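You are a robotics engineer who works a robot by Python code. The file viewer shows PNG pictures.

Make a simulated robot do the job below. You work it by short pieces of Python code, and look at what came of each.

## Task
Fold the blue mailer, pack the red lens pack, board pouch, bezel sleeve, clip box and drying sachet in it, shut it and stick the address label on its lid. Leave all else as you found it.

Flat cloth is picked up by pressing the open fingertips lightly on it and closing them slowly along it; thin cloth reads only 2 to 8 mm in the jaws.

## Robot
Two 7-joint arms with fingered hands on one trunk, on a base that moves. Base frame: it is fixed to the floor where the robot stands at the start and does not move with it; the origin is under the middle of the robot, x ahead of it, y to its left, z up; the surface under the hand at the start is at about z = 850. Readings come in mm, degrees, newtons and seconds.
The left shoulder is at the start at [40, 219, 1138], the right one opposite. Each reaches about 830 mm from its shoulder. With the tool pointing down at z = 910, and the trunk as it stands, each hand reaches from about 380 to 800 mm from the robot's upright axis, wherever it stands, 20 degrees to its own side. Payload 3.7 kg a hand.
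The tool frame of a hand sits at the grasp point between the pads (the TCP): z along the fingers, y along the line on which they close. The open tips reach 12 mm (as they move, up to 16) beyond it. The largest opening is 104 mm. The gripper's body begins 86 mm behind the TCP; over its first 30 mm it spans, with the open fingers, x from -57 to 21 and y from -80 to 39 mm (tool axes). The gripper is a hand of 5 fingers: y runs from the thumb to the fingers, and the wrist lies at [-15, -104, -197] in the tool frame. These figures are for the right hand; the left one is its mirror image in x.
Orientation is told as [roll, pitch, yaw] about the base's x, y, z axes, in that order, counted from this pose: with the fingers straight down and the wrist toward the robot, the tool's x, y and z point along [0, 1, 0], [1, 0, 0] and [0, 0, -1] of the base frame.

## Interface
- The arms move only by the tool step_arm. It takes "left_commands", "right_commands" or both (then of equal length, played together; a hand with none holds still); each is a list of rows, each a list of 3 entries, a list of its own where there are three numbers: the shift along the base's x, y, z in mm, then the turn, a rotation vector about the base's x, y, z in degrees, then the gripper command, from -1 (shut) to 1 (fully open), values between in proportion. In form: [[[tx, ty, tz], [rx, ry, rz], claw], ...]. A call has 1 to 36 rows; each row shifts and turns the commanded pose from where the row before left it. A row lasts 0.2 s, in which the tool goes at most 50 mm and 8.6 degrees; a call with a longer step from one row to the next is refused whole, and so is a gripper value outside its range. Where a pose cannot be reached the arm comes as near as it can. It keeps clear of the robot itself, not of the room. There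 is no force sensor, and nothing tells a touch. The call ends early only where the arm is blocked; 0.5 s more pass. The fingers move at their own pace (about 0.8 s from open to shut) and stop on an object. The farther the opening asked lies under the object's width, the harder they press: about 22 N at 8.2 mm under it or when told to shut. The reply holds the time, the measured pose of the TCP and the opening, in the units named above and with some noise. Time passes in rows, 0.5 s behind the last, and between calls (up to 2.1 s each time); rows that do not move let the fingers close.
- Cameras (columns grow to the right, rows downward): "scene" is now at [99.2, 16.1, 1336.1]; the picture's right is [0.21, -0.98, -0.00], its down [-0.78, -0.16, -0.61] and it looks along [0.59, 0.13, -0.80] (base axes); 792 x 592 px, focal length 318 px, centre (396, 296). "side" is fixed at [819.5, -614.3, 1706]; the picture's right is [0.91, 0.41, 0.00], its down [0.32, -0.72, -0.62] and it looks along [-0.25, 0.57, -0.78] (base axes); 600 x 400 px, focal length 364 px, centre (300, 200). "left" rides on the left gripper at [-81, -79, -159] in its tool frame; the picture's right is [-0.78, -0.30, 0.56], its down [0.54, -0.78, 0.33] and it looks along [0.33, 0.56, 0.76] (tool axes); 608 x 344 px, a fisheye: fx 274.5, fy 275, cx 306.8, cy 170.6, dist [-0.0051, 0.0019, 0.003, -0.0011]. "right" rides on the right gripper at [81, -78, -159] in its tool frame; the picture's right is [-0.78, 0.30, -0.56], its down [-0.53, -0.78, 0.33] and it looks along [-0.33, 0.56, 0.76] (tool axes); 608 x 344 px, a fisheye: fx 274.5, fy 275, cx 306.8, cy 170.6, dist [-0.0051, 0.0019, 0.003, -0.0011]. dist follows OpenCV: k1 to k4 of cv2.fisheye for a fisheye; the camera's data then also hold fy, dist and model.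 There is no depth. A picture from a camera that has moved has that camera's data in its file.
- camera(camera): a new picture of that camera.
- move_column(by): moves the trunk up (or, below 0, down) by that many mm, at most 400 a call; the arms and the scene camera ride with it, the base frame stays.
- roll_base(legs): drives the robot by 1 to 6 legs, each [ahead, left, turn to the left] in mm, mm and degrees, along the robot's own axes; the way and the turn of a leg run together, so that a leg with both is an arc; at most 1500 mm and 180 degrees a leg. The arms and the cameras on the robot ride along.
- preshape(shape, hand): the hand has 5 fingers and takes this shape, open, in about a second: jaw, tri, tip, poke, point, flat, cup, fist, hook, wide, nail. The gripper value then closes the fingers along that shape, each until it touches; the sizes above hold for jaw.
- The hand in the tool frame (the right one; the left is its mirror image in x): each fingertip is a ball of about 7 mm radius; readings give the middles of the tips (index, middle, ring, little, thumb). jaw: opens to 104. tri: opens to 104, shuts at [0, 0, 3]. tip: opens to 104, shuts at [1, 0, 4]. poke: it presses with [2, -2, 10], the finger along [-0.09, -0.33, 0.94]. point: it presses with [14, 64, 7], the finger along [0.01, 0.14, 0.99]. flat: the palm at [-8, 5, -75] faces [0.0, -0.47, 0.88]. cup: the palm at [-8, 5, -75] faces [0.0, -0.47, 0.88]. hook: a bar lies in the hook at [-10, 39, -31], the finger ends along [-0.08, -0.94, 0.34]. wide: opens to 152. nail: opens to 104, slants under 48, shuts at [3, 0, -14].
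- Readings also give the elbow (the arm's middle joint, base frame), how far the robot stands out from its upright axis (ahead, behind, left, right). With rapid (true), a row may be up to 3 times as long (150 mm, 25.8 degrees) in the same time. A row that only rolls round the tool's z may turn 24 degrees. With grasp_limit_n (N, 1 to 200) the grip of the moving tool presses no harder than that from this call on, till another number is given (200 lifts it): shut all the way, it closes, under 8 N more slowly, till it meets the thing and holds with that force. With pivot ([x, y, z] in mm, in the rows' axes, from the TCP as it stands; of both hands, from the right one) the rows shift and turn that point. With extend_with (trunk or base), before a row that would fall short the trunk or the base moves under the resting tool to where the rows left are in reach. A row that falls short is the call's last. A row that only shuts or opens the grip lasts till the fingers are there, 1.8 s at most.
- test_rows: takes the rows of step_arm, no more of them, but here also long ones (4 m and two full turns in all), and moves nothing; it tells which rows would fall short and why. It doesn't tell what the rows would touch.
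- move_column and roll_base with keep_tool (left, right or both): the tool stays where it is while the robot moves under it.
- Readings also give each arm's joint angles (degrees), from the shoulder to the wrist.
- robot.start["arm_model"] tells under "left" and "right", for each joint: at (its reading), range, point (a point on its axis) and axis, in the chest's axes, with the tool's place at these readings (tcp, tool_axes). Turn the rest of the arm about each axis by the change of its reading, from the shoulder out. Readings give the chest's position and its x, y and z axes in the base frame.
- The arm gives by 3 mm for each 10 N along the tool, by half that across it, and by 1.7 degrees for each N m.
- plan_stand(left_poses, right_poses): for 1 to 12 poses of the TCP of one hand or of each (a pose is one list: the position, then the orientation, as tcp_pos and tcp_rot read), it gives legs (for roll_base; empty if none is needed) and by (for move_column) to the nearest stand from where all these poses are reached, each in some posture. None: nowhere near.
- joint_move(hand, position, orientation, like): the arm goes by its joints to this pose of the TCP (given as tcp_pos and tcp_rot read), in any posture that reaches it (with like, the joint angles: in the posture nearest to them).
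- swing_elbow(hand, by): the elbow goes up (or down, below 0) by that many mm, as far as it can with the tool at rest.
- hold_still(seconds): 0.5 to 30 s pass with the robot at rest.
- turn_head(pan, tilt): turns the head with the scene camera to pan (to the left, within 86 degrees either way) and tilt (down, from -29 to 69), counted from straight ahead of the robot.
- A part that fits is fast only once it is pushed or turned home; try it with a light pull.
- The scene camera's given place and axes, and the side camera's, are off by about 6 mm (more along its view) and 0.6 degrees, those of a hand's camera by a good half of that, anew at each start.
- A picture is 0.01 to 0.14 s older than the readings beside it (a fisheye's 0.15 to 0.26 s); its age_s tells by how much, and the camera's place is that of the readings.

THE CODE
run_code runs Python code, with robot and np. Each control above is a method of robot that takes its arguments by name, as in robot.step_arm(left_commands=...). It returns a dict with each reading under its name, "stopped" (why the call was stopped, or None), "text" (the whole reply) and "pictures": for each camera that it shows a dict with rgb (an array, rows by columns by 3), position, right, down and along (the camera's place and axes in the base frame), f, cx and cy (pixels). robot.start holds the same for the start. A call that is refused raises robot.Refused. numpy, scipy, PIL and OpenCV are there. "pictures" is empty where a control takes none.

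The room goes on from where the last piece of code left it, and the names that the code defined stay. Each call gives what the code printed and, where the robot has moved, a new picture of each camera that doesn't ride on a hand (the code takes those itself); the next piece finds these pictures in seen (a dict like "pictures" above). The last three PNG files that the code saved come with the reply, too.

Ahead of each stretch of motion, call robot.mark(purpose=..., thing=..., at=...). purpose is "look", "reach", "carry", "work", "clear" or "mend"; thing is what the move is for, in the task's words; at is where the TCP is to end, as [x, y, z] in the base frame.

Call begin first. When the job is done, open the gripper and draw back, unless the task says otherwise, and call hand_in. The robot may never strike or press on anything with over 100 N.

Request:
begin()

```text
The code runs in /workdir/runs/start0.
clock: 0.0
left_tcp_pos: [489.8, 188.7, 1051.2]
left_tcp_rot: [0.1, 0.2, 0.2]
left_opening: 103.5
left_shape: jaw
left_fingertips: [[-6.1, 58.0, 2.7], [11.2, 59.1, 4.0], [28.3, 59.8, -1.0], [42.7, 57.4, -18.7], [-1.2, -58.5, 2.0]]
left_joint angles: [69.3, 38.6, -39.7, 115.3, 52.9, -110.5, 50.1]
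left_elbow: [287.6, 405.7, 1061.0]
right_tcp_pos: [447.6, -204.9, 1132.0]
right_tcp_rot: [-0.1, 0.0, 0.0]
right_opening: 103.7
right_shape: jaw
right_fingertips: [[6.0, 58.4, 3.3], [-11.1, 59.0, 4.4], [-27.5, 58.4, 0.0], [-43.0, 57.3, -18.9], [0.0, -58.7, 1.8]]
right_joint angles: [89.0, 46.4, -47.5, 116.4, -108.3, 111.8, -123.2]
right_elbow: [272.3, -440.8, 1146.6]
trunk travel left (down, up): [-375.0, 96.0]
robot x, y, heading: [-0.8, 1.5, -0.1]
stands out: [565.0, 359.0, 484.0, 516.0]
chest position: [2.2, 0.9, 1136.8]
chest axes: [[1.0, 0.0, -0.0021], [0.0, 1.0, 0.0001], [0.0021, -0.0001, 1.0]]
head pan, tilt: [12.0, 52.6]
at 0 s; pictures: scene, side
```

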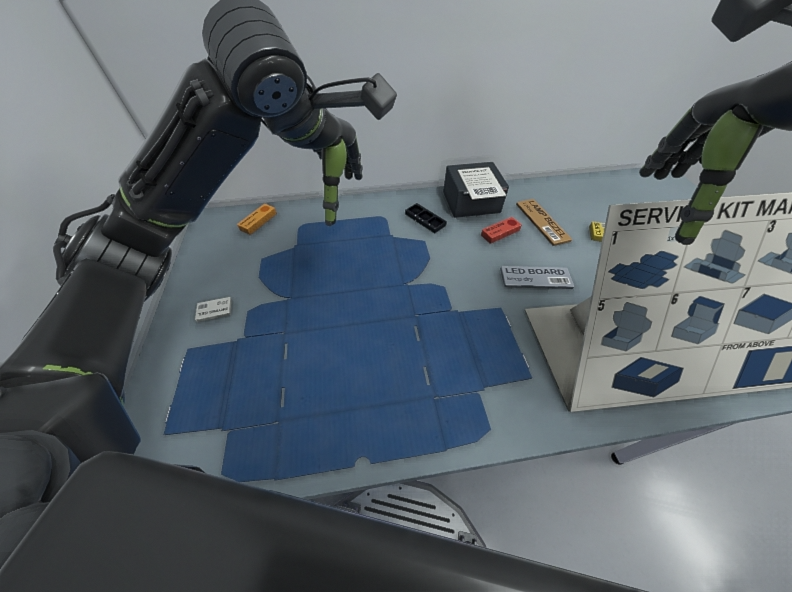

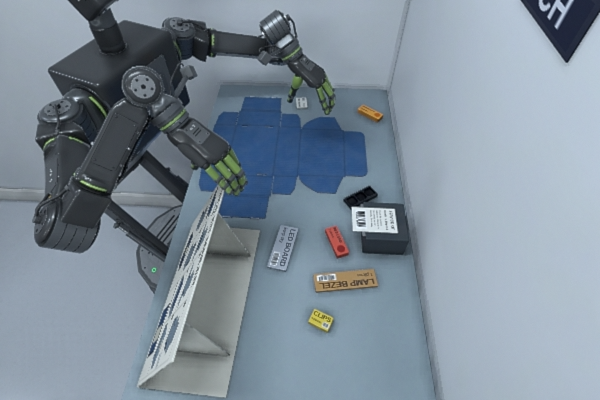

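```python
from PIL import Image
import cv2, os
print(os.getcwd())
print(robot.start.keys())
P=robot.start['pictures']
for k,v in P.items():
    print(k,{a:(b if a!='rgb' else b.shape) for a,b in v.items()})
def save(img,name,scale=1,box=None):
    if box is not None:
        x0,y0,x1,y1=box; img=img[y0:y1,x0:x1]
    if scale!=1:
        img=cv2.resize(img,None,fx=scale,fy=scale,interpolation=cv2.INTER_CUBIC)
    Image.fromarray(img.astype(np.uint8)).save(name)
save(P['scene']['rgb'],'a.png',3,(140,140,560,510))
save(P['scene']['rgb'],'b.png',4,(500,160,792,430))
save(P['side']['rgb'],'c.png',4,(130,70,450,400))
print(robot.start['arm_model'])
```

```text
/workdir/runs/start0
dict_keys(['stopped', 'text', 'clock', 'left_tcp_pos', 'left_tcp_rot', 'left_opening', 'left_shape', 'left_fingertips', 'left_joint angles', 'left_elbow', 'right_tcp_pos', 'right_tcp_rot', 'right_opening', 'right_shape', 'right_fingertips', 'right_joint angles', 'right_elbow', 'trunk travel left (down, up)', 'robot x, y, heading', 'stands out', 'chest position', 'chest axes', 'head pan, tilt', 'pictures', 'arm_model'])
scene {'position': array([  99.2,   16.1, 1336.1]), 'right': array([ 2.075e-01, -9.782e-01, -6.000e-04]), 'down': array([-0.7788, -0.1649, -0.6052]), 'along': array([ 0.5919,  0.126 , -0.7961]), 'f': 318.4, 'cx': 396.0, 'cy': 296.0, 'age_s': 0.101, 'rgb': (592, 792, 3)}
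right {'position': array([ 369.3, -123.3, 1290. ]), 'right': array([ 0.2971, -0.7756,  0.5569]), 'down': array([-0.7758, -0.5361, -0.3329]), 'along': array([ 0.5567, -0.3331, -0.7609]), 'f': 274.5, 'cx': 306.8, 'cy': 170.6, 'fy': 275.0, 'dist': array([-0.0051,  0.0019,  0.003 , -0.0011]), 'model': 'fisheye', 'age_s': 0.234, 'rgb': (344, 608, 3)}
left {'position': array([ 410.9,  107.7, 1208.4]), 'right': array([-0.2976, -0.7762, -0.5558]), 'down': array([-0.7768,  0.5353, -0.3316]), 'along': array([ 0.5549,  0.3331, -0.7623]), 'f': 274.5, 'cx': 306.8, 'cy': 170.6, 'fy': 275.0, 'dist': array([-0.0051,  0.0019,  0.003 , -0.0011]), 'model': 'fisheye', 'age_s': 0.194, 'rgb': (344, 608, 3)}
side {'position': array([ 819.5, -614.3, 1706. ]), 'right': array([0.9128, 0.4083, 0.    ]), 'down': array([ 0.3202, -0.7159, -0.6205]), 'along': array([-0.2533,  0.5664, -0.7842]), 'f': 364.3, 'cx': 300.0, 'cy': 200.0, 'age_s': 0.116, 'rgb': (400, 600, 3)}
{'left': {'at': [69.34, 38.61, -39.68, 115.32, 52.91, -110.49, 50.09], 'range': [[-66.0, 170.0], [-23.0, 147.0], [-147.0, 147.0], [2.0, 144.0], [-164.0, 164.0], [-115.0, 115.0], [-172.0, 172.0]], 'point': [[37.6, 150.8, 0.6], [37.6, 219.3, 0.6], [107.2, 278.7, -25.5], [282.6, 407.2, -74.7], [326.5, 347.0, -14.5], [379.9, 204.1, 113.4], [413.1, 204.1, 69.5]], 'axis': [[0.0, -1.0, 0.0001], [0.3509, 0.0001, 0.9364], [-0.7317, -0.624, 0.2743], [0.2257, -0.6015, -0.7663], [-0.2685, 0.7177, -0.6425], [-0.6109, -0.6425, -0.4626], [-0.6037, 0.0001, 0.7972]], 'slides': [False, False, False, False, False, False, False], 'tcp': [484.8, 189.0, -83.6], 'tool_axes': [[-0.0009, 1.0, -0.0008], [1.0, 0.0009, 0.0024], [0.0024, -0.0008, -1.0]]}, 'right': {'at': [89.0, 46.39, -47.47, 116.36, -108.25, 111.77, -123.22], 'range': [[-66.0, 170.0], [-23.0, 147.0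], [-147.0, 147.0], [2.0, 144.0], [-164.0, 164.0], [-115.0, 115.0], [-172.0, 172.0]], 'point': [[37.6, -150.5, 0.7], [37.6, -219.0, 0.7], [103.2, -287.9, -0.3], [267.3, -438.5, 10.7], [301.4, -374.1, 72.9], [337.5, -219.4, 193.0], [370.7, -219.4, 149.2]], 'axis': [[0.0, -1.0, 0.0001], [-0.0154, -0.0001, -0.9999], [0.6897, -0.724, -0.0105], [-0.478, -0.4661, 0.7445], [0.1812, 0.777, 0.6029], [-0.6665, 0.5478, -0.5057], [0.6044, -0.0001, -0.7967]], 'slides': [False, False, False, False, False, False, False], 'tcp': [442.6, -204.5, -3.9], 'tool_axes': [[0.0, 1.0, -0.0001], [1.0, 0.0, 0.0032], [0.0032, -0.0001, -1.0]]}}
at 0 s; pictures: a.png, b.png, c.png
```

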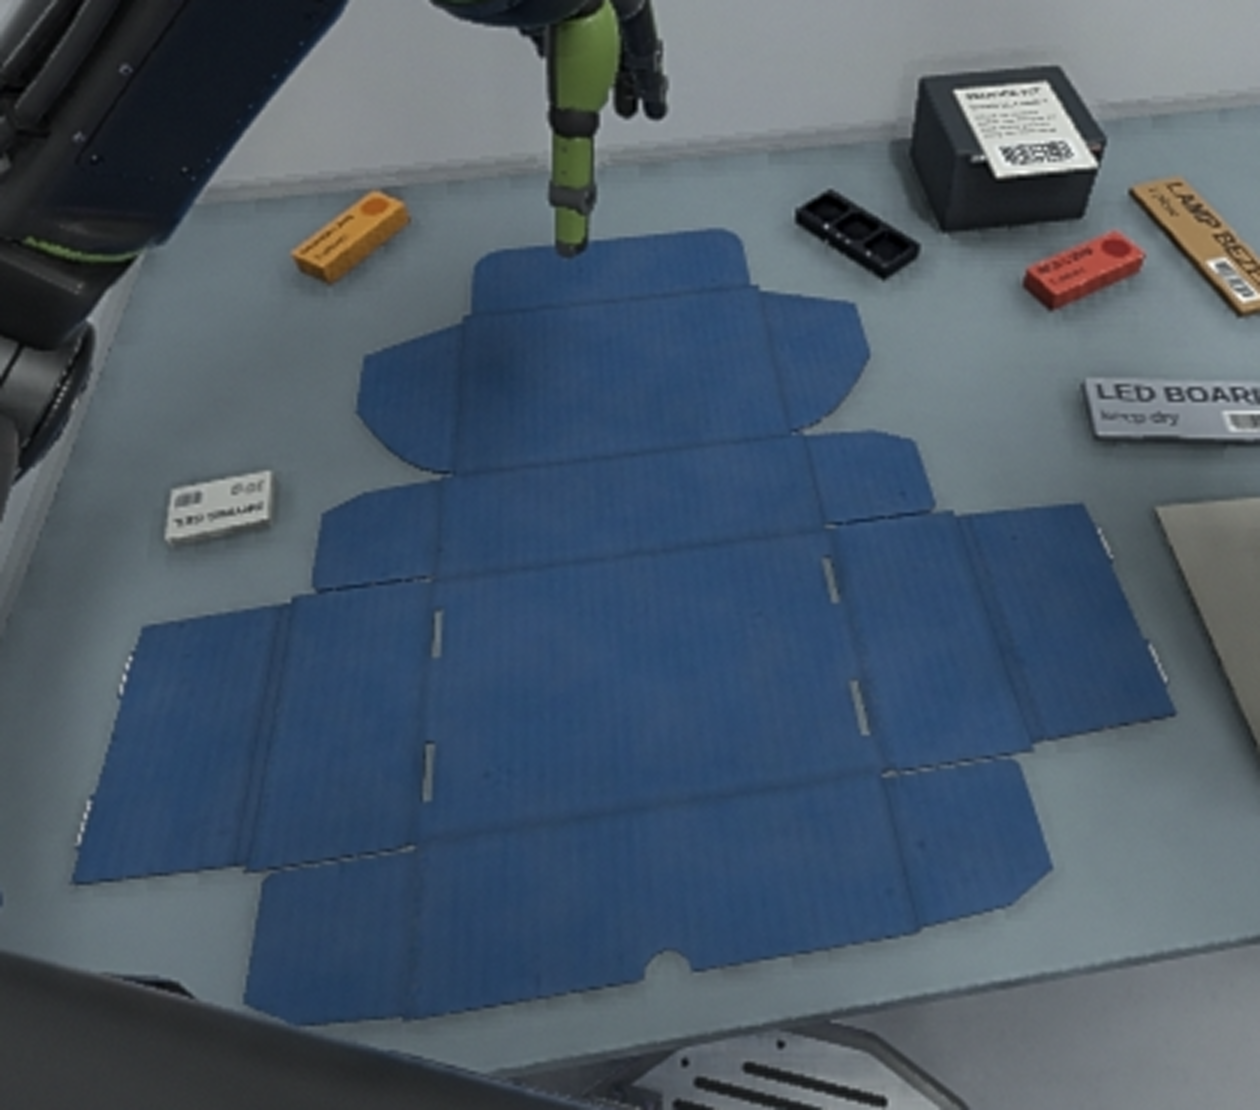

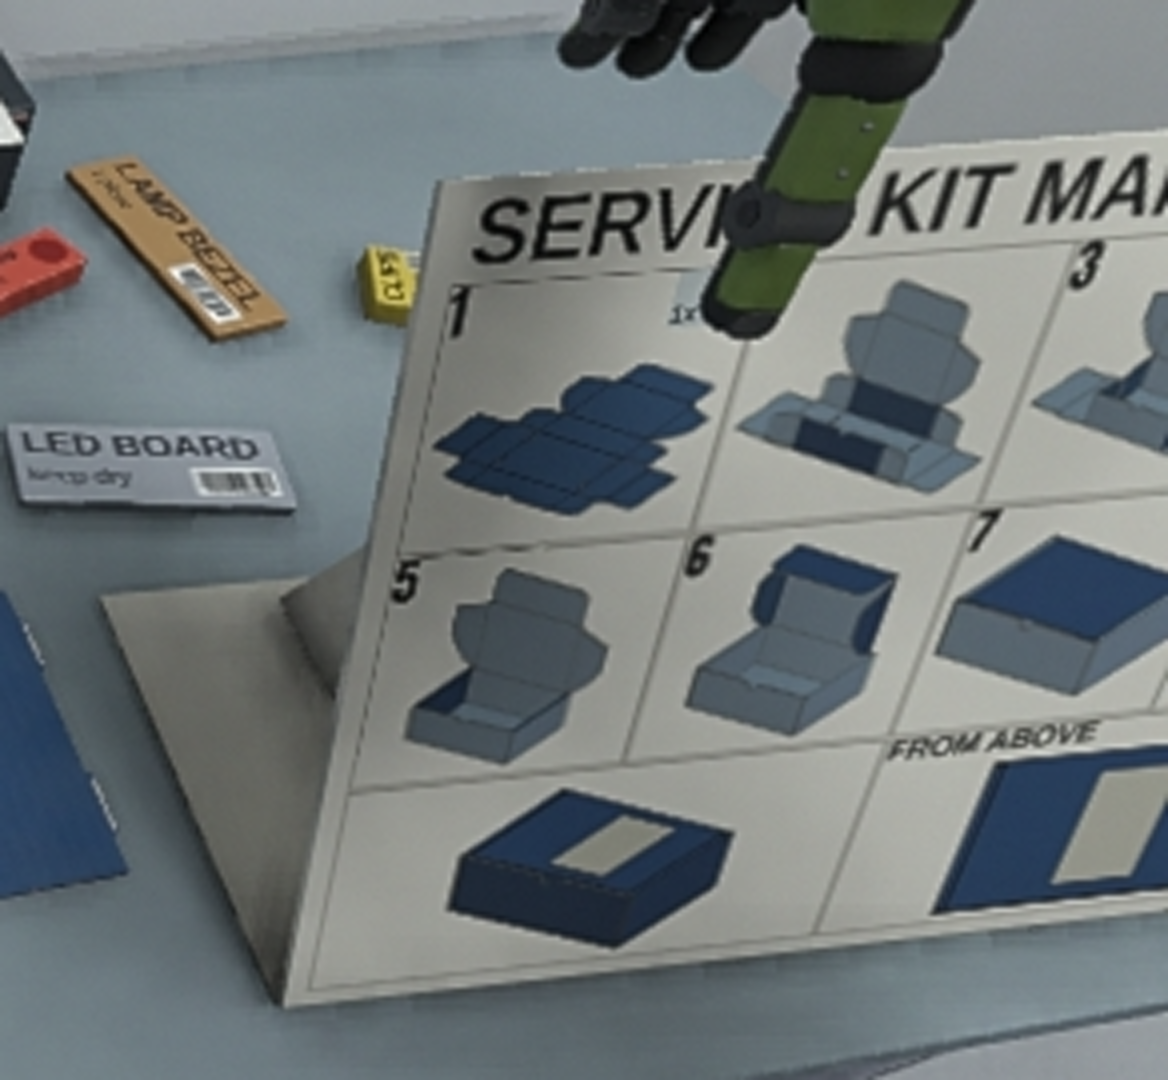

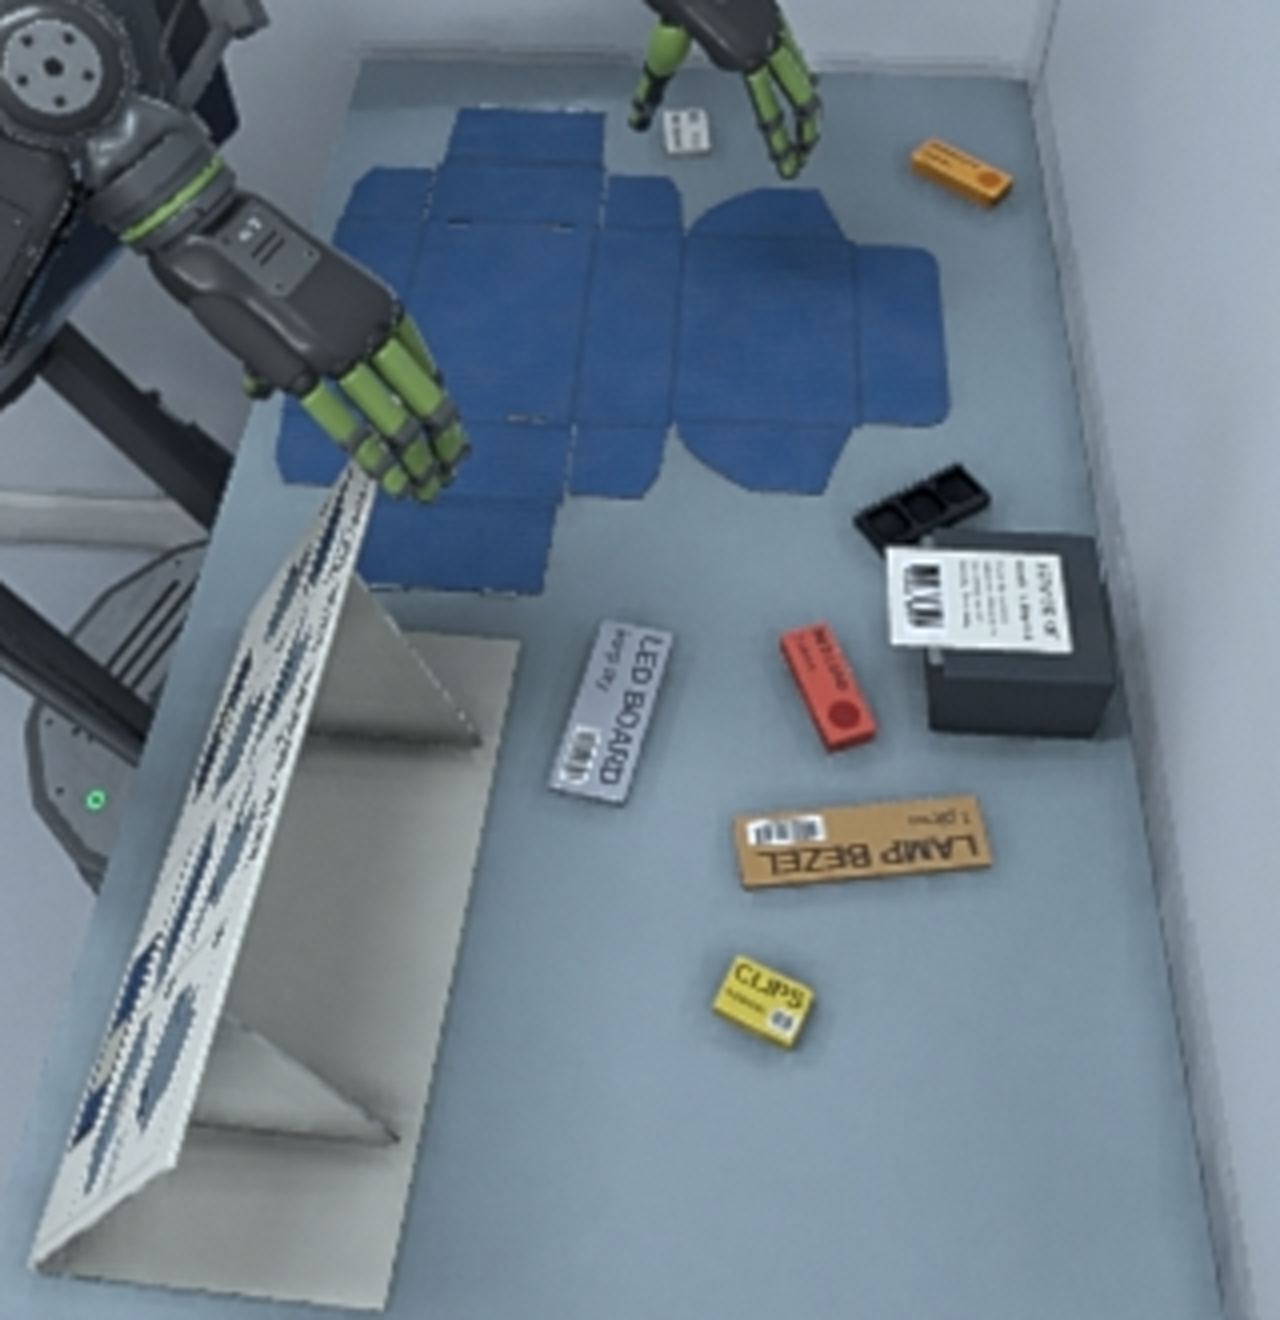

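```python
save(P['left']['rgb'],'a.png',2)
save(P['right']['rgb'],'b.png',2)
robot.mark(purpose="look",thing="instruction board",at=[447.6,-204.9,1132.0])
r=robot.turn_head(pan=-42,tilt=45)
print(r['text'])
print(r['pictures'].keys())
s=robot.camera(camera='scene')['pictures']['scene']
S_board=s
save(s['rgb'],'c.png',2)
```

```text
clock: 1.6
left_tcp_pos: [489.9, 188.3, 1051.1]
left_tcp_rot: [0.1, 0.3, 0.2]
left_opening: 103.5
left_shape: jaw
left_fingertips: [[-6.1, 58.0, 2.7], [11.2, 59.1, 4.0], [28.3, 59.8, -1.0], [42.7, 57.4, -18.7], [-1.2, -58.5, 2.0]]
left_joint angles: [69.4, 38.5, -39.7, 115.2, 52.9, -110.5, 50.1]
left_elbow: [287.6, 405.7, 1061.0]
right_tcp_pos: [447.9, -205.3, 1131.9]
right_tcp_rot: [-0.1, 0.0, 0.0]
right_opening: 103.7
right_shape: jaw
right_fingertips: [[6.0, 58.4, 3.3], [-11.1, 59.0, 4.4], [-27.5, 58.4, 0.0], [-43.0, 57.3, -18.9], [0.0, -58.7, 1.8]]
right_joint angles: [89.0, 46.4, -47.5, 116.3, -108.2, 111.7, -123.3]
right_elbow: [272.3, -440.8, 1146.6]
trunk travel left (down, up): [-375.0, 96.0]
robot x, y, heading: [-0.8, 1.5, -0.1]
stands out: [566.0, 359.0, 483.0, 516.0]
chest position: [2.2, 0.8, 1136.8]
chest axes: [[1.0, 0.0, -0.0021], [0.0, 1.0, 0.0002], [0.0021, -0.0002, 1.0]]
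head pan, tilt: [-41.9, 45.1]
dict_keys([])
at 2 s; pictures: scene, side, a.png, b.png, c.png
```

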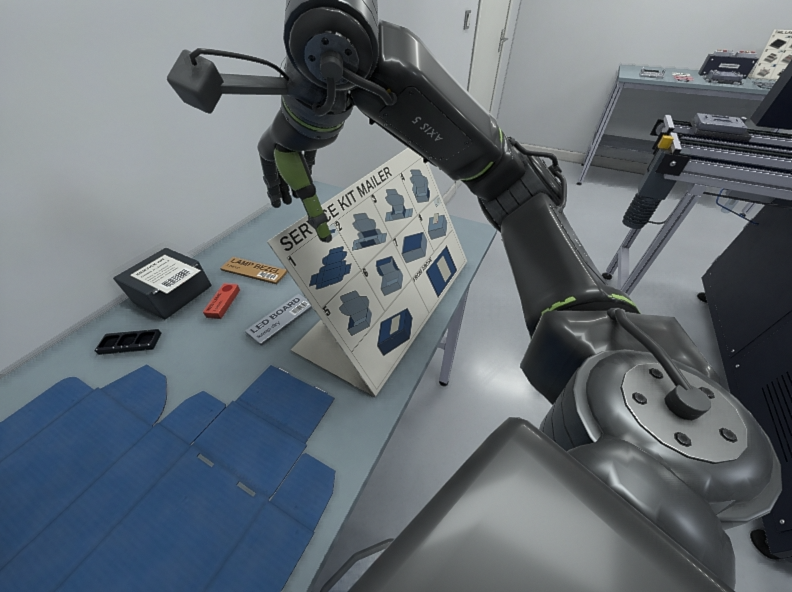

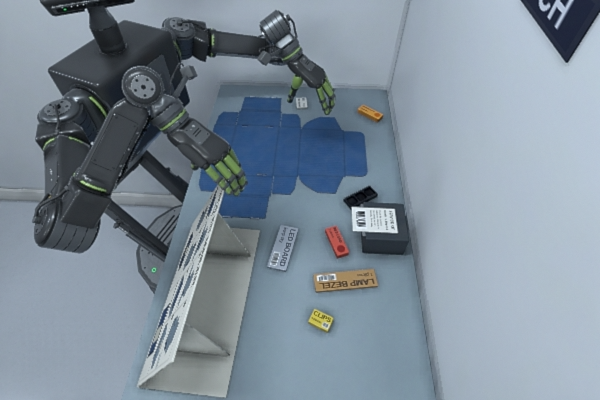

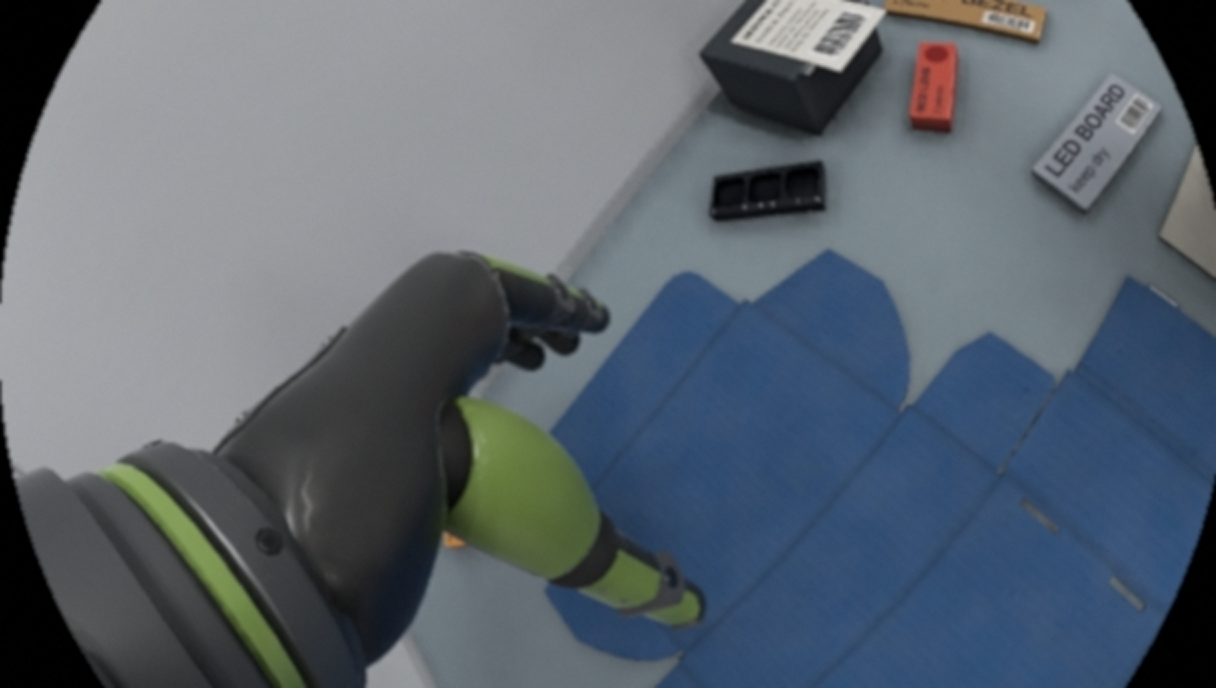

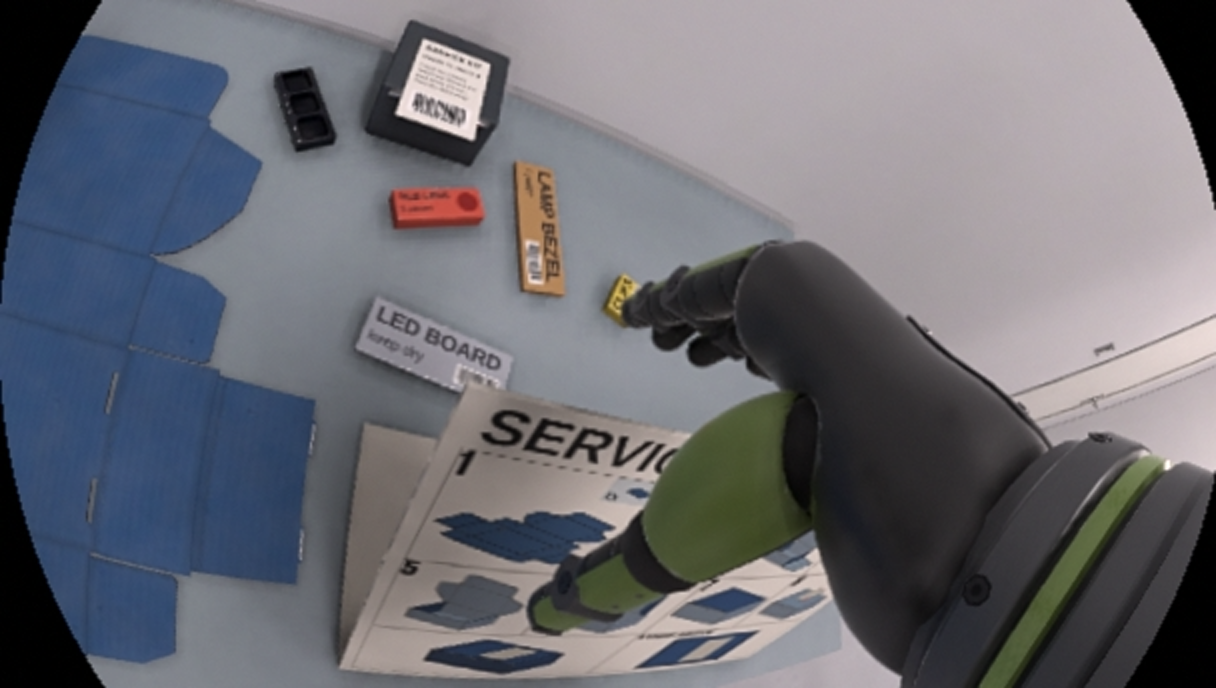

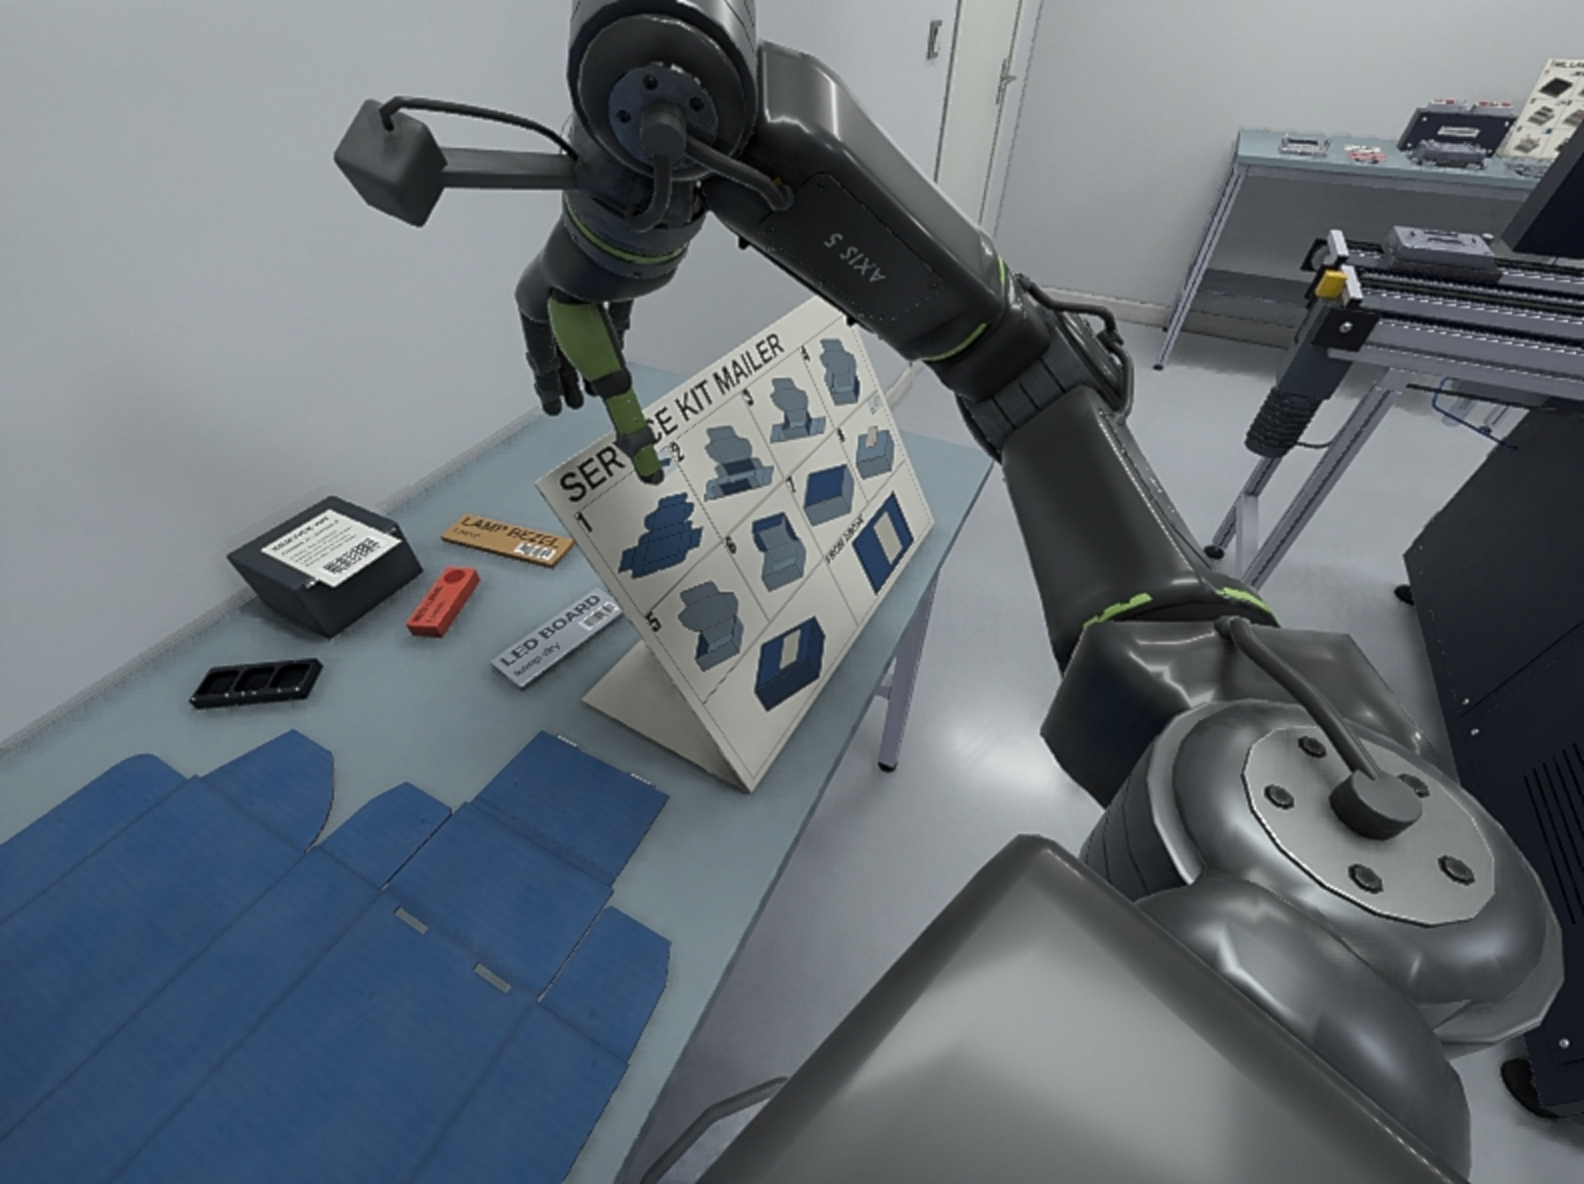

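```python
def proj(c,X):
    X=np.asarray(X,float); d=X-np.asarray(c['position'])
    x=d@np.asarray(c['right']); y=d@np.asarray(c['down']); z=d@np.asarray(c['along'])
    if c.get('model')=='fisheye':
        r=np.hypot(x,y)+1e-9; th=np.arctan2(r,z); k=c['dist']
        td=th*(1+k[0]*th**2+k[1]*th**4+k[2]*th**6+k[3]*th**8)
        return np.stack([c['cx']+c['f']*td*x/r, c['cy']+c['fy']*td*y/r],-1)
    z=np.where(z>1e-3,z,1e-3)
    return np.stack([c['cx']+c['f']*x/z, c['cy']+c['f']*y/z],-1)
def ray(c,u,v):
    if c.get('model')=='fisheye':
        a=(u-c['cx'])/c['f']; b=(v-c['cy'])/c['fy']; td=np.hypot(a,b)+1e-12; k=c['dist']; th=td
        for _ in range(20):
            th=td/(1+k[0]*th**2+k[1]*th**4+k[2]*th**6+k[3]*th**8)
        x,y,z=np.sin(th)*a/td,np.sin(th)*b/td,np.cos(th)
    else:
        x,y,z=(u-c['cx'])/c['f'],(v-c['cy'])/c['f'],1
    d=x*np.asarray(c['right'])+y*np.asarray(c['down'])+z*np.asarray(c['along'])
    return d/np.linalg.norm(d)
def onz(c,u,v,z=850):
    d=ray(c,u,v); p=np.asarray(c['position']); return p+d*(z-p[2])/d[2]
def tri(obs):
    A=np.zeros((3,3));b=np.zeros(3)
    for c,u,v in obs:
        d=ray(c,u,v); M=np.eye(3)-np.outer(d,d); A+=M; b+=M@np.asarray(c['position'])
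    X=np.linalg.solve(A,b)
    return X,[np.round(proj(c,X)-[u,v],1).tolist() for c,u,v in obs]
def multi(cam,n=6):
    ims=[]
    for i in range(n):
        c=robot.camera(camera=cam)['pictures'][cam]; ims.append(c['rgb'].astype(np.float32))
    c=dict(c); c['rgb']=np.clip(np.mean(ims,0),0,255).astype(np.uint8); return c
def ortho(c,z=850,xr=(150,800),yr=(-450,500),s=1.4,grid=50,name=None):
    # picture: up = +x, left = +y
    xs=np.arange(xr[1],xr[0],-1/s); ys=np.arange(yr[1],yr[0],-1/s)
    X,Y=np.meshgrid(xs,ys,indexing='ij'); W=np.stack([X,Y,np.full_like(X,z)],-1)
    uv=proj(c,W).astype(np.float32)
    im=cv2.remap(c['rgb'],uv[...,0]-0.5,uv[...,1]-0.5,cv2.INTER_CUBIC).copy()
    if grid:
        ov=im.copy()
        for x in range(int(np.ceil(xr[0]/grid))*grid,int(xr[1]),grid):
            v=int(round((xr[1]-x)*s)); cv2.line(ov,(0,v),(im.shape[1],v),(255,255,0),1); cv2.putText(im,str(x),(2,v-2),0,0.45,(255,255,0),1); cv2.putText(ov,str(x),(2,v-2),0,0.45,(255,255,0),1)
        for y in range(int(np.ceil(yr[0]/grid))*grid,int(yr[1]),grid):
            u=int(round((yr[1]-y)*s)); cv2.line(ov,(u,0),(u,im.shape[0]),(255,255,0),1); cv2.putText(im,str(y),(u+2,12),0,0.45,(255,255,0),1); cv2.putText(ov,str(y),(u+2,12),0,0.45,(255,255,0),1)
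        im=cv2.addWeighted(im,0.7,ov,0.3,0)
    if name: save(im,name)
    return im
sb=multi('scene',8)
src=np.float32([[535,484],[820,298],[934,524],[751,792]])/2
dst=np.float32([[0,0],[1500,0],[1500,1050],[0,1050]])
H=cv2.getPerspectiveTransform(src,dst)
save(cv2.warpPerspective(sb['rgb'],H,(1500,1050),flags=cv2.INTER_CUBIC),'a.png')
ortho(P['scene'],name='b.png')
ortho(P['side'],name='c.png')
```

```text
at 2 s; pictures: a.png, b.png, c.png
```

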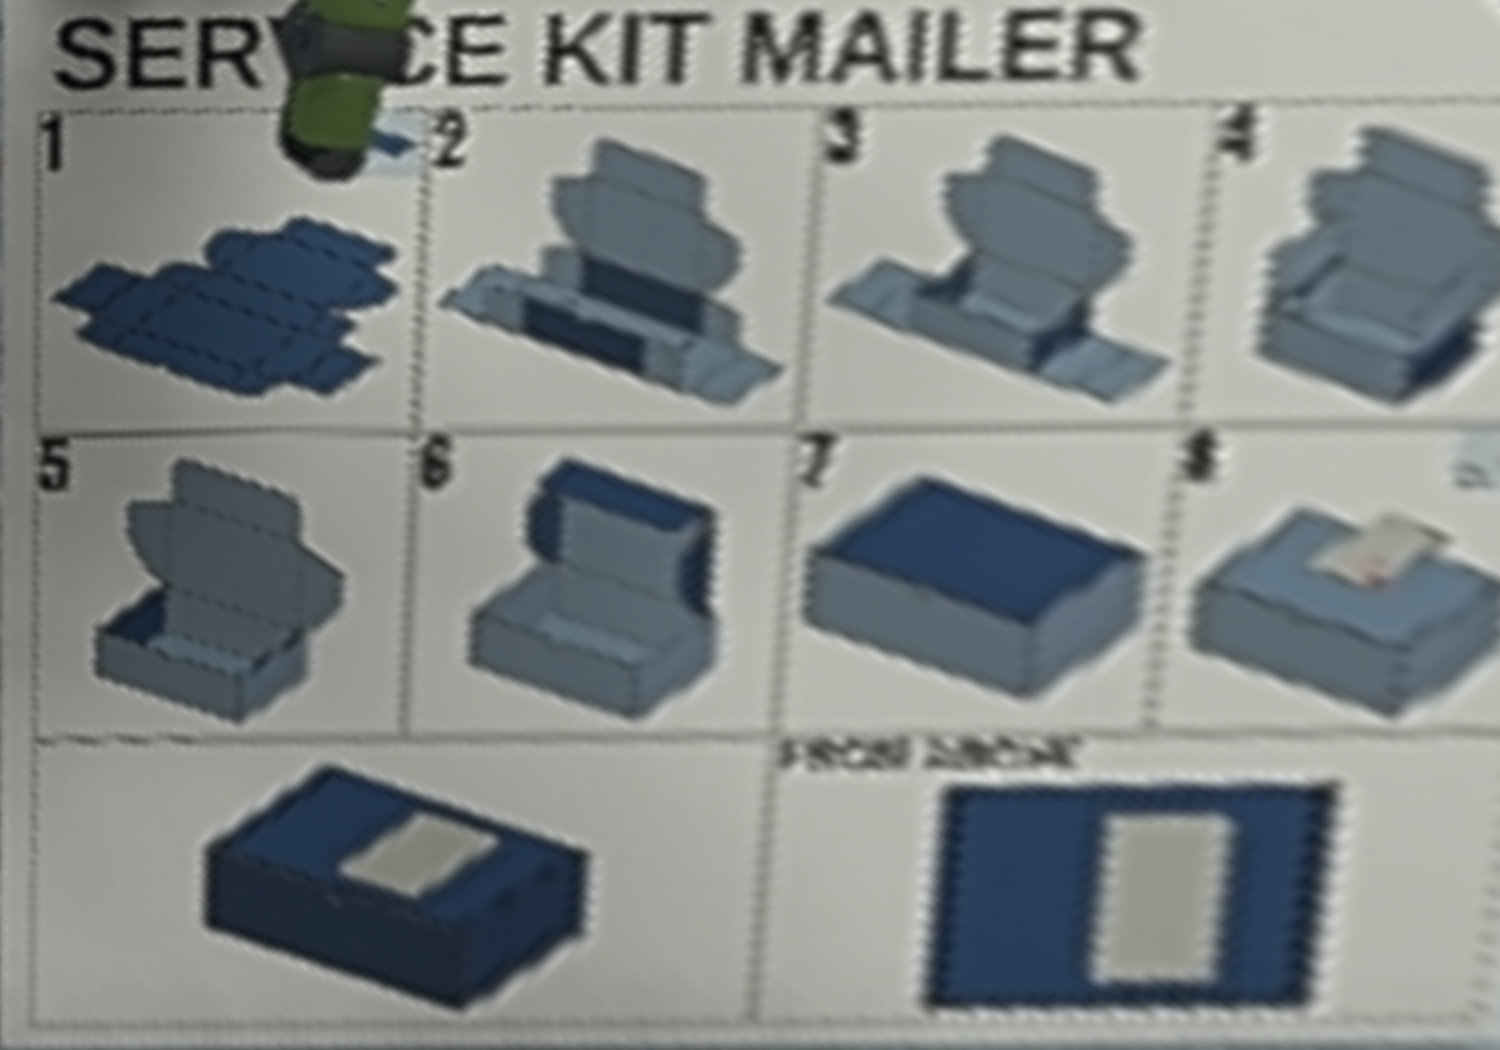

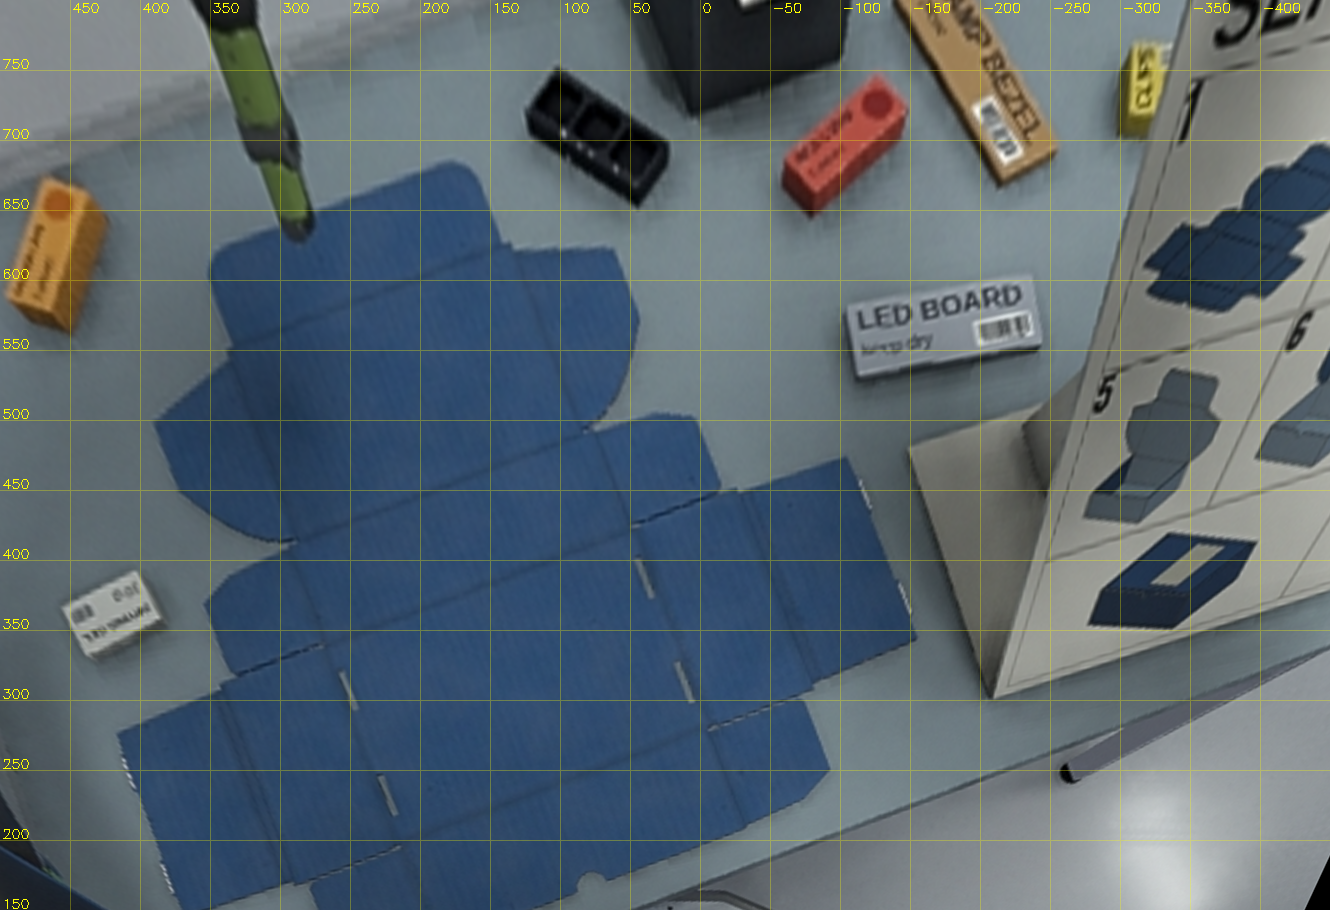

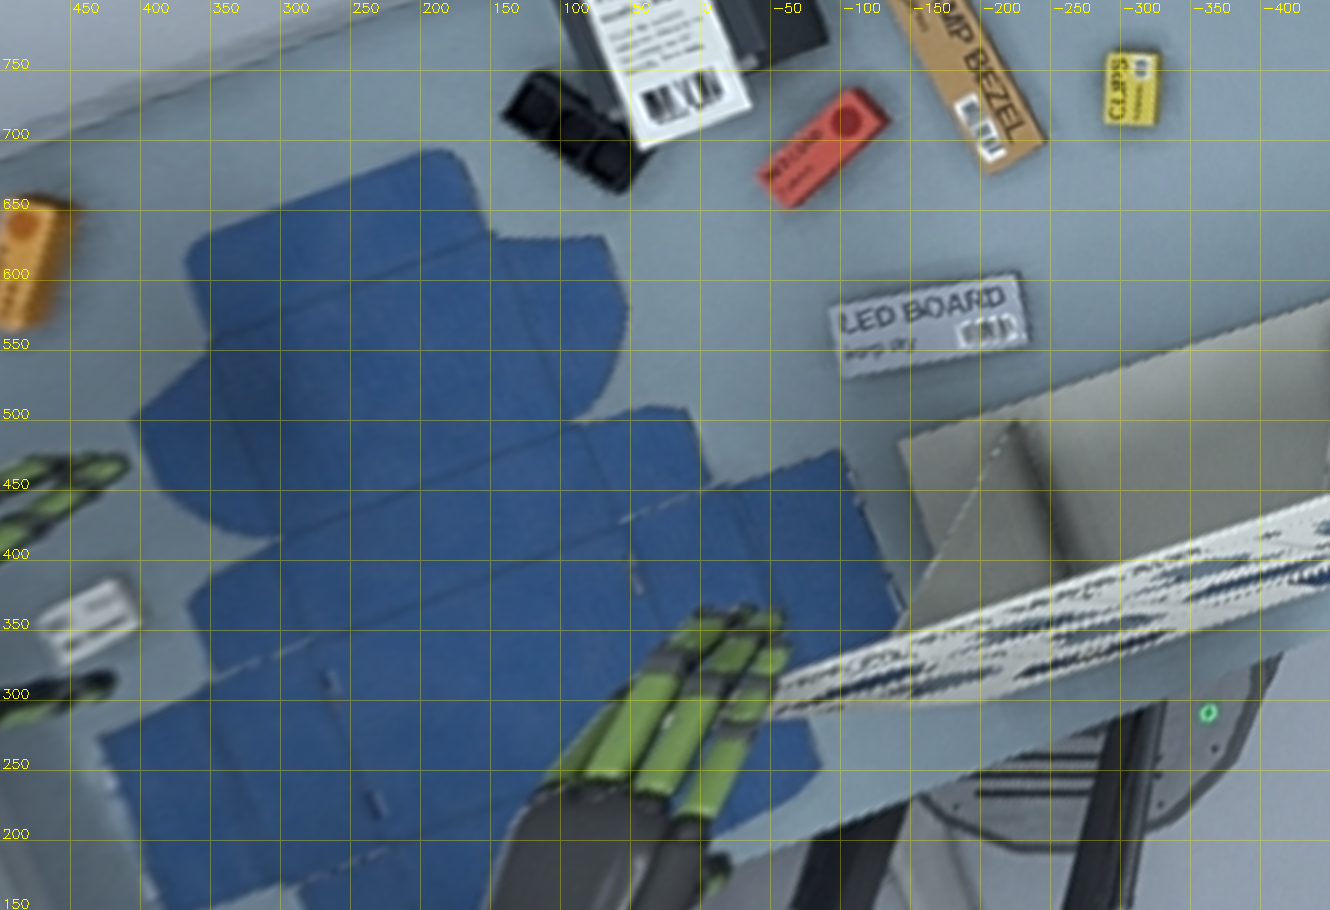

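```python
V={'s0':P['scene'],'s1':sb,'side':multi('side',8),'L':multi('left',8),'R':multi('right',8)}
def frame(o,yaw):
    c,s=np.cos(np.radians(yaw)),np.sin(np.radians(yaw))
    return np.array([o[0],o[1],0.]),np.array([[c,-s,0],[s,c,0],[0,0,1]])
def ortho2(c,F,z=850,xr=(-180,400),yr=(-300,300),s=2,grid=50,name=None,gain=1.0):
    o,R=F
    xs=np.arange(xr[1],xr[0],-1/s); ys=np.arange(yr[1],yr[0],-1/s)
    X,Y=np.meshgrid(xs,ys,indexing='ij'); W=np.stack([X,Y,np.full_like(X,z)],-1)@R.T+o
    uv=proj(c,W).astype(np.float32)
    im=cv2.remap(c['rgb'],uv[...,0]-0.5,uv[...,1]-0.5,cv2.INTER_CUBIC)
    im=np.clip(im.astype(float)*gain,0,255).astype(np.uint8)
    if grid:
        ov=im.copy()
        for x in range(int(np.ceil(xr[0]/grid))*grid,int(xr[1]),grid):
            v=int(round((xr[1]-x)*s)); cv2.line(ov,(0,v),(im.shape[1],v),(255,255,0),1)
            for I in (im,ov): cv2.putText(I,str(x),(2,v-2),0,0.45,(255,255,0),1)
        for y in range(int(np.ceil(yr[0]/grid))*grid,int(yr[1]),grid):
            u=int(round((yr[1]-y)*s)); cv2.line(ov,(u,0),(u,im.shape[0]),(255,255,0),1)
            for I in (im,ov): cv2.putText(I,str(y),(u+2,12),0,0.45,(255,255,0),1)
        im=cv2.addWeighted(im,0.75,ov,0.25,0)
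    if name: save(im,name)
    return im
F0=frame((310,131),20.7)
ortho2(V['s0'],F0,name='a.png',gain=1.5,s=2.2)
ortho2(V['side'],F0,name='b.png',gain=1.5,s=2.2)
ortho2(V['L'],F0,name='c.png',gain=1.5,s=2.2);
```

```text
at 2 s; pictures: a.png, b.png, c.png
```

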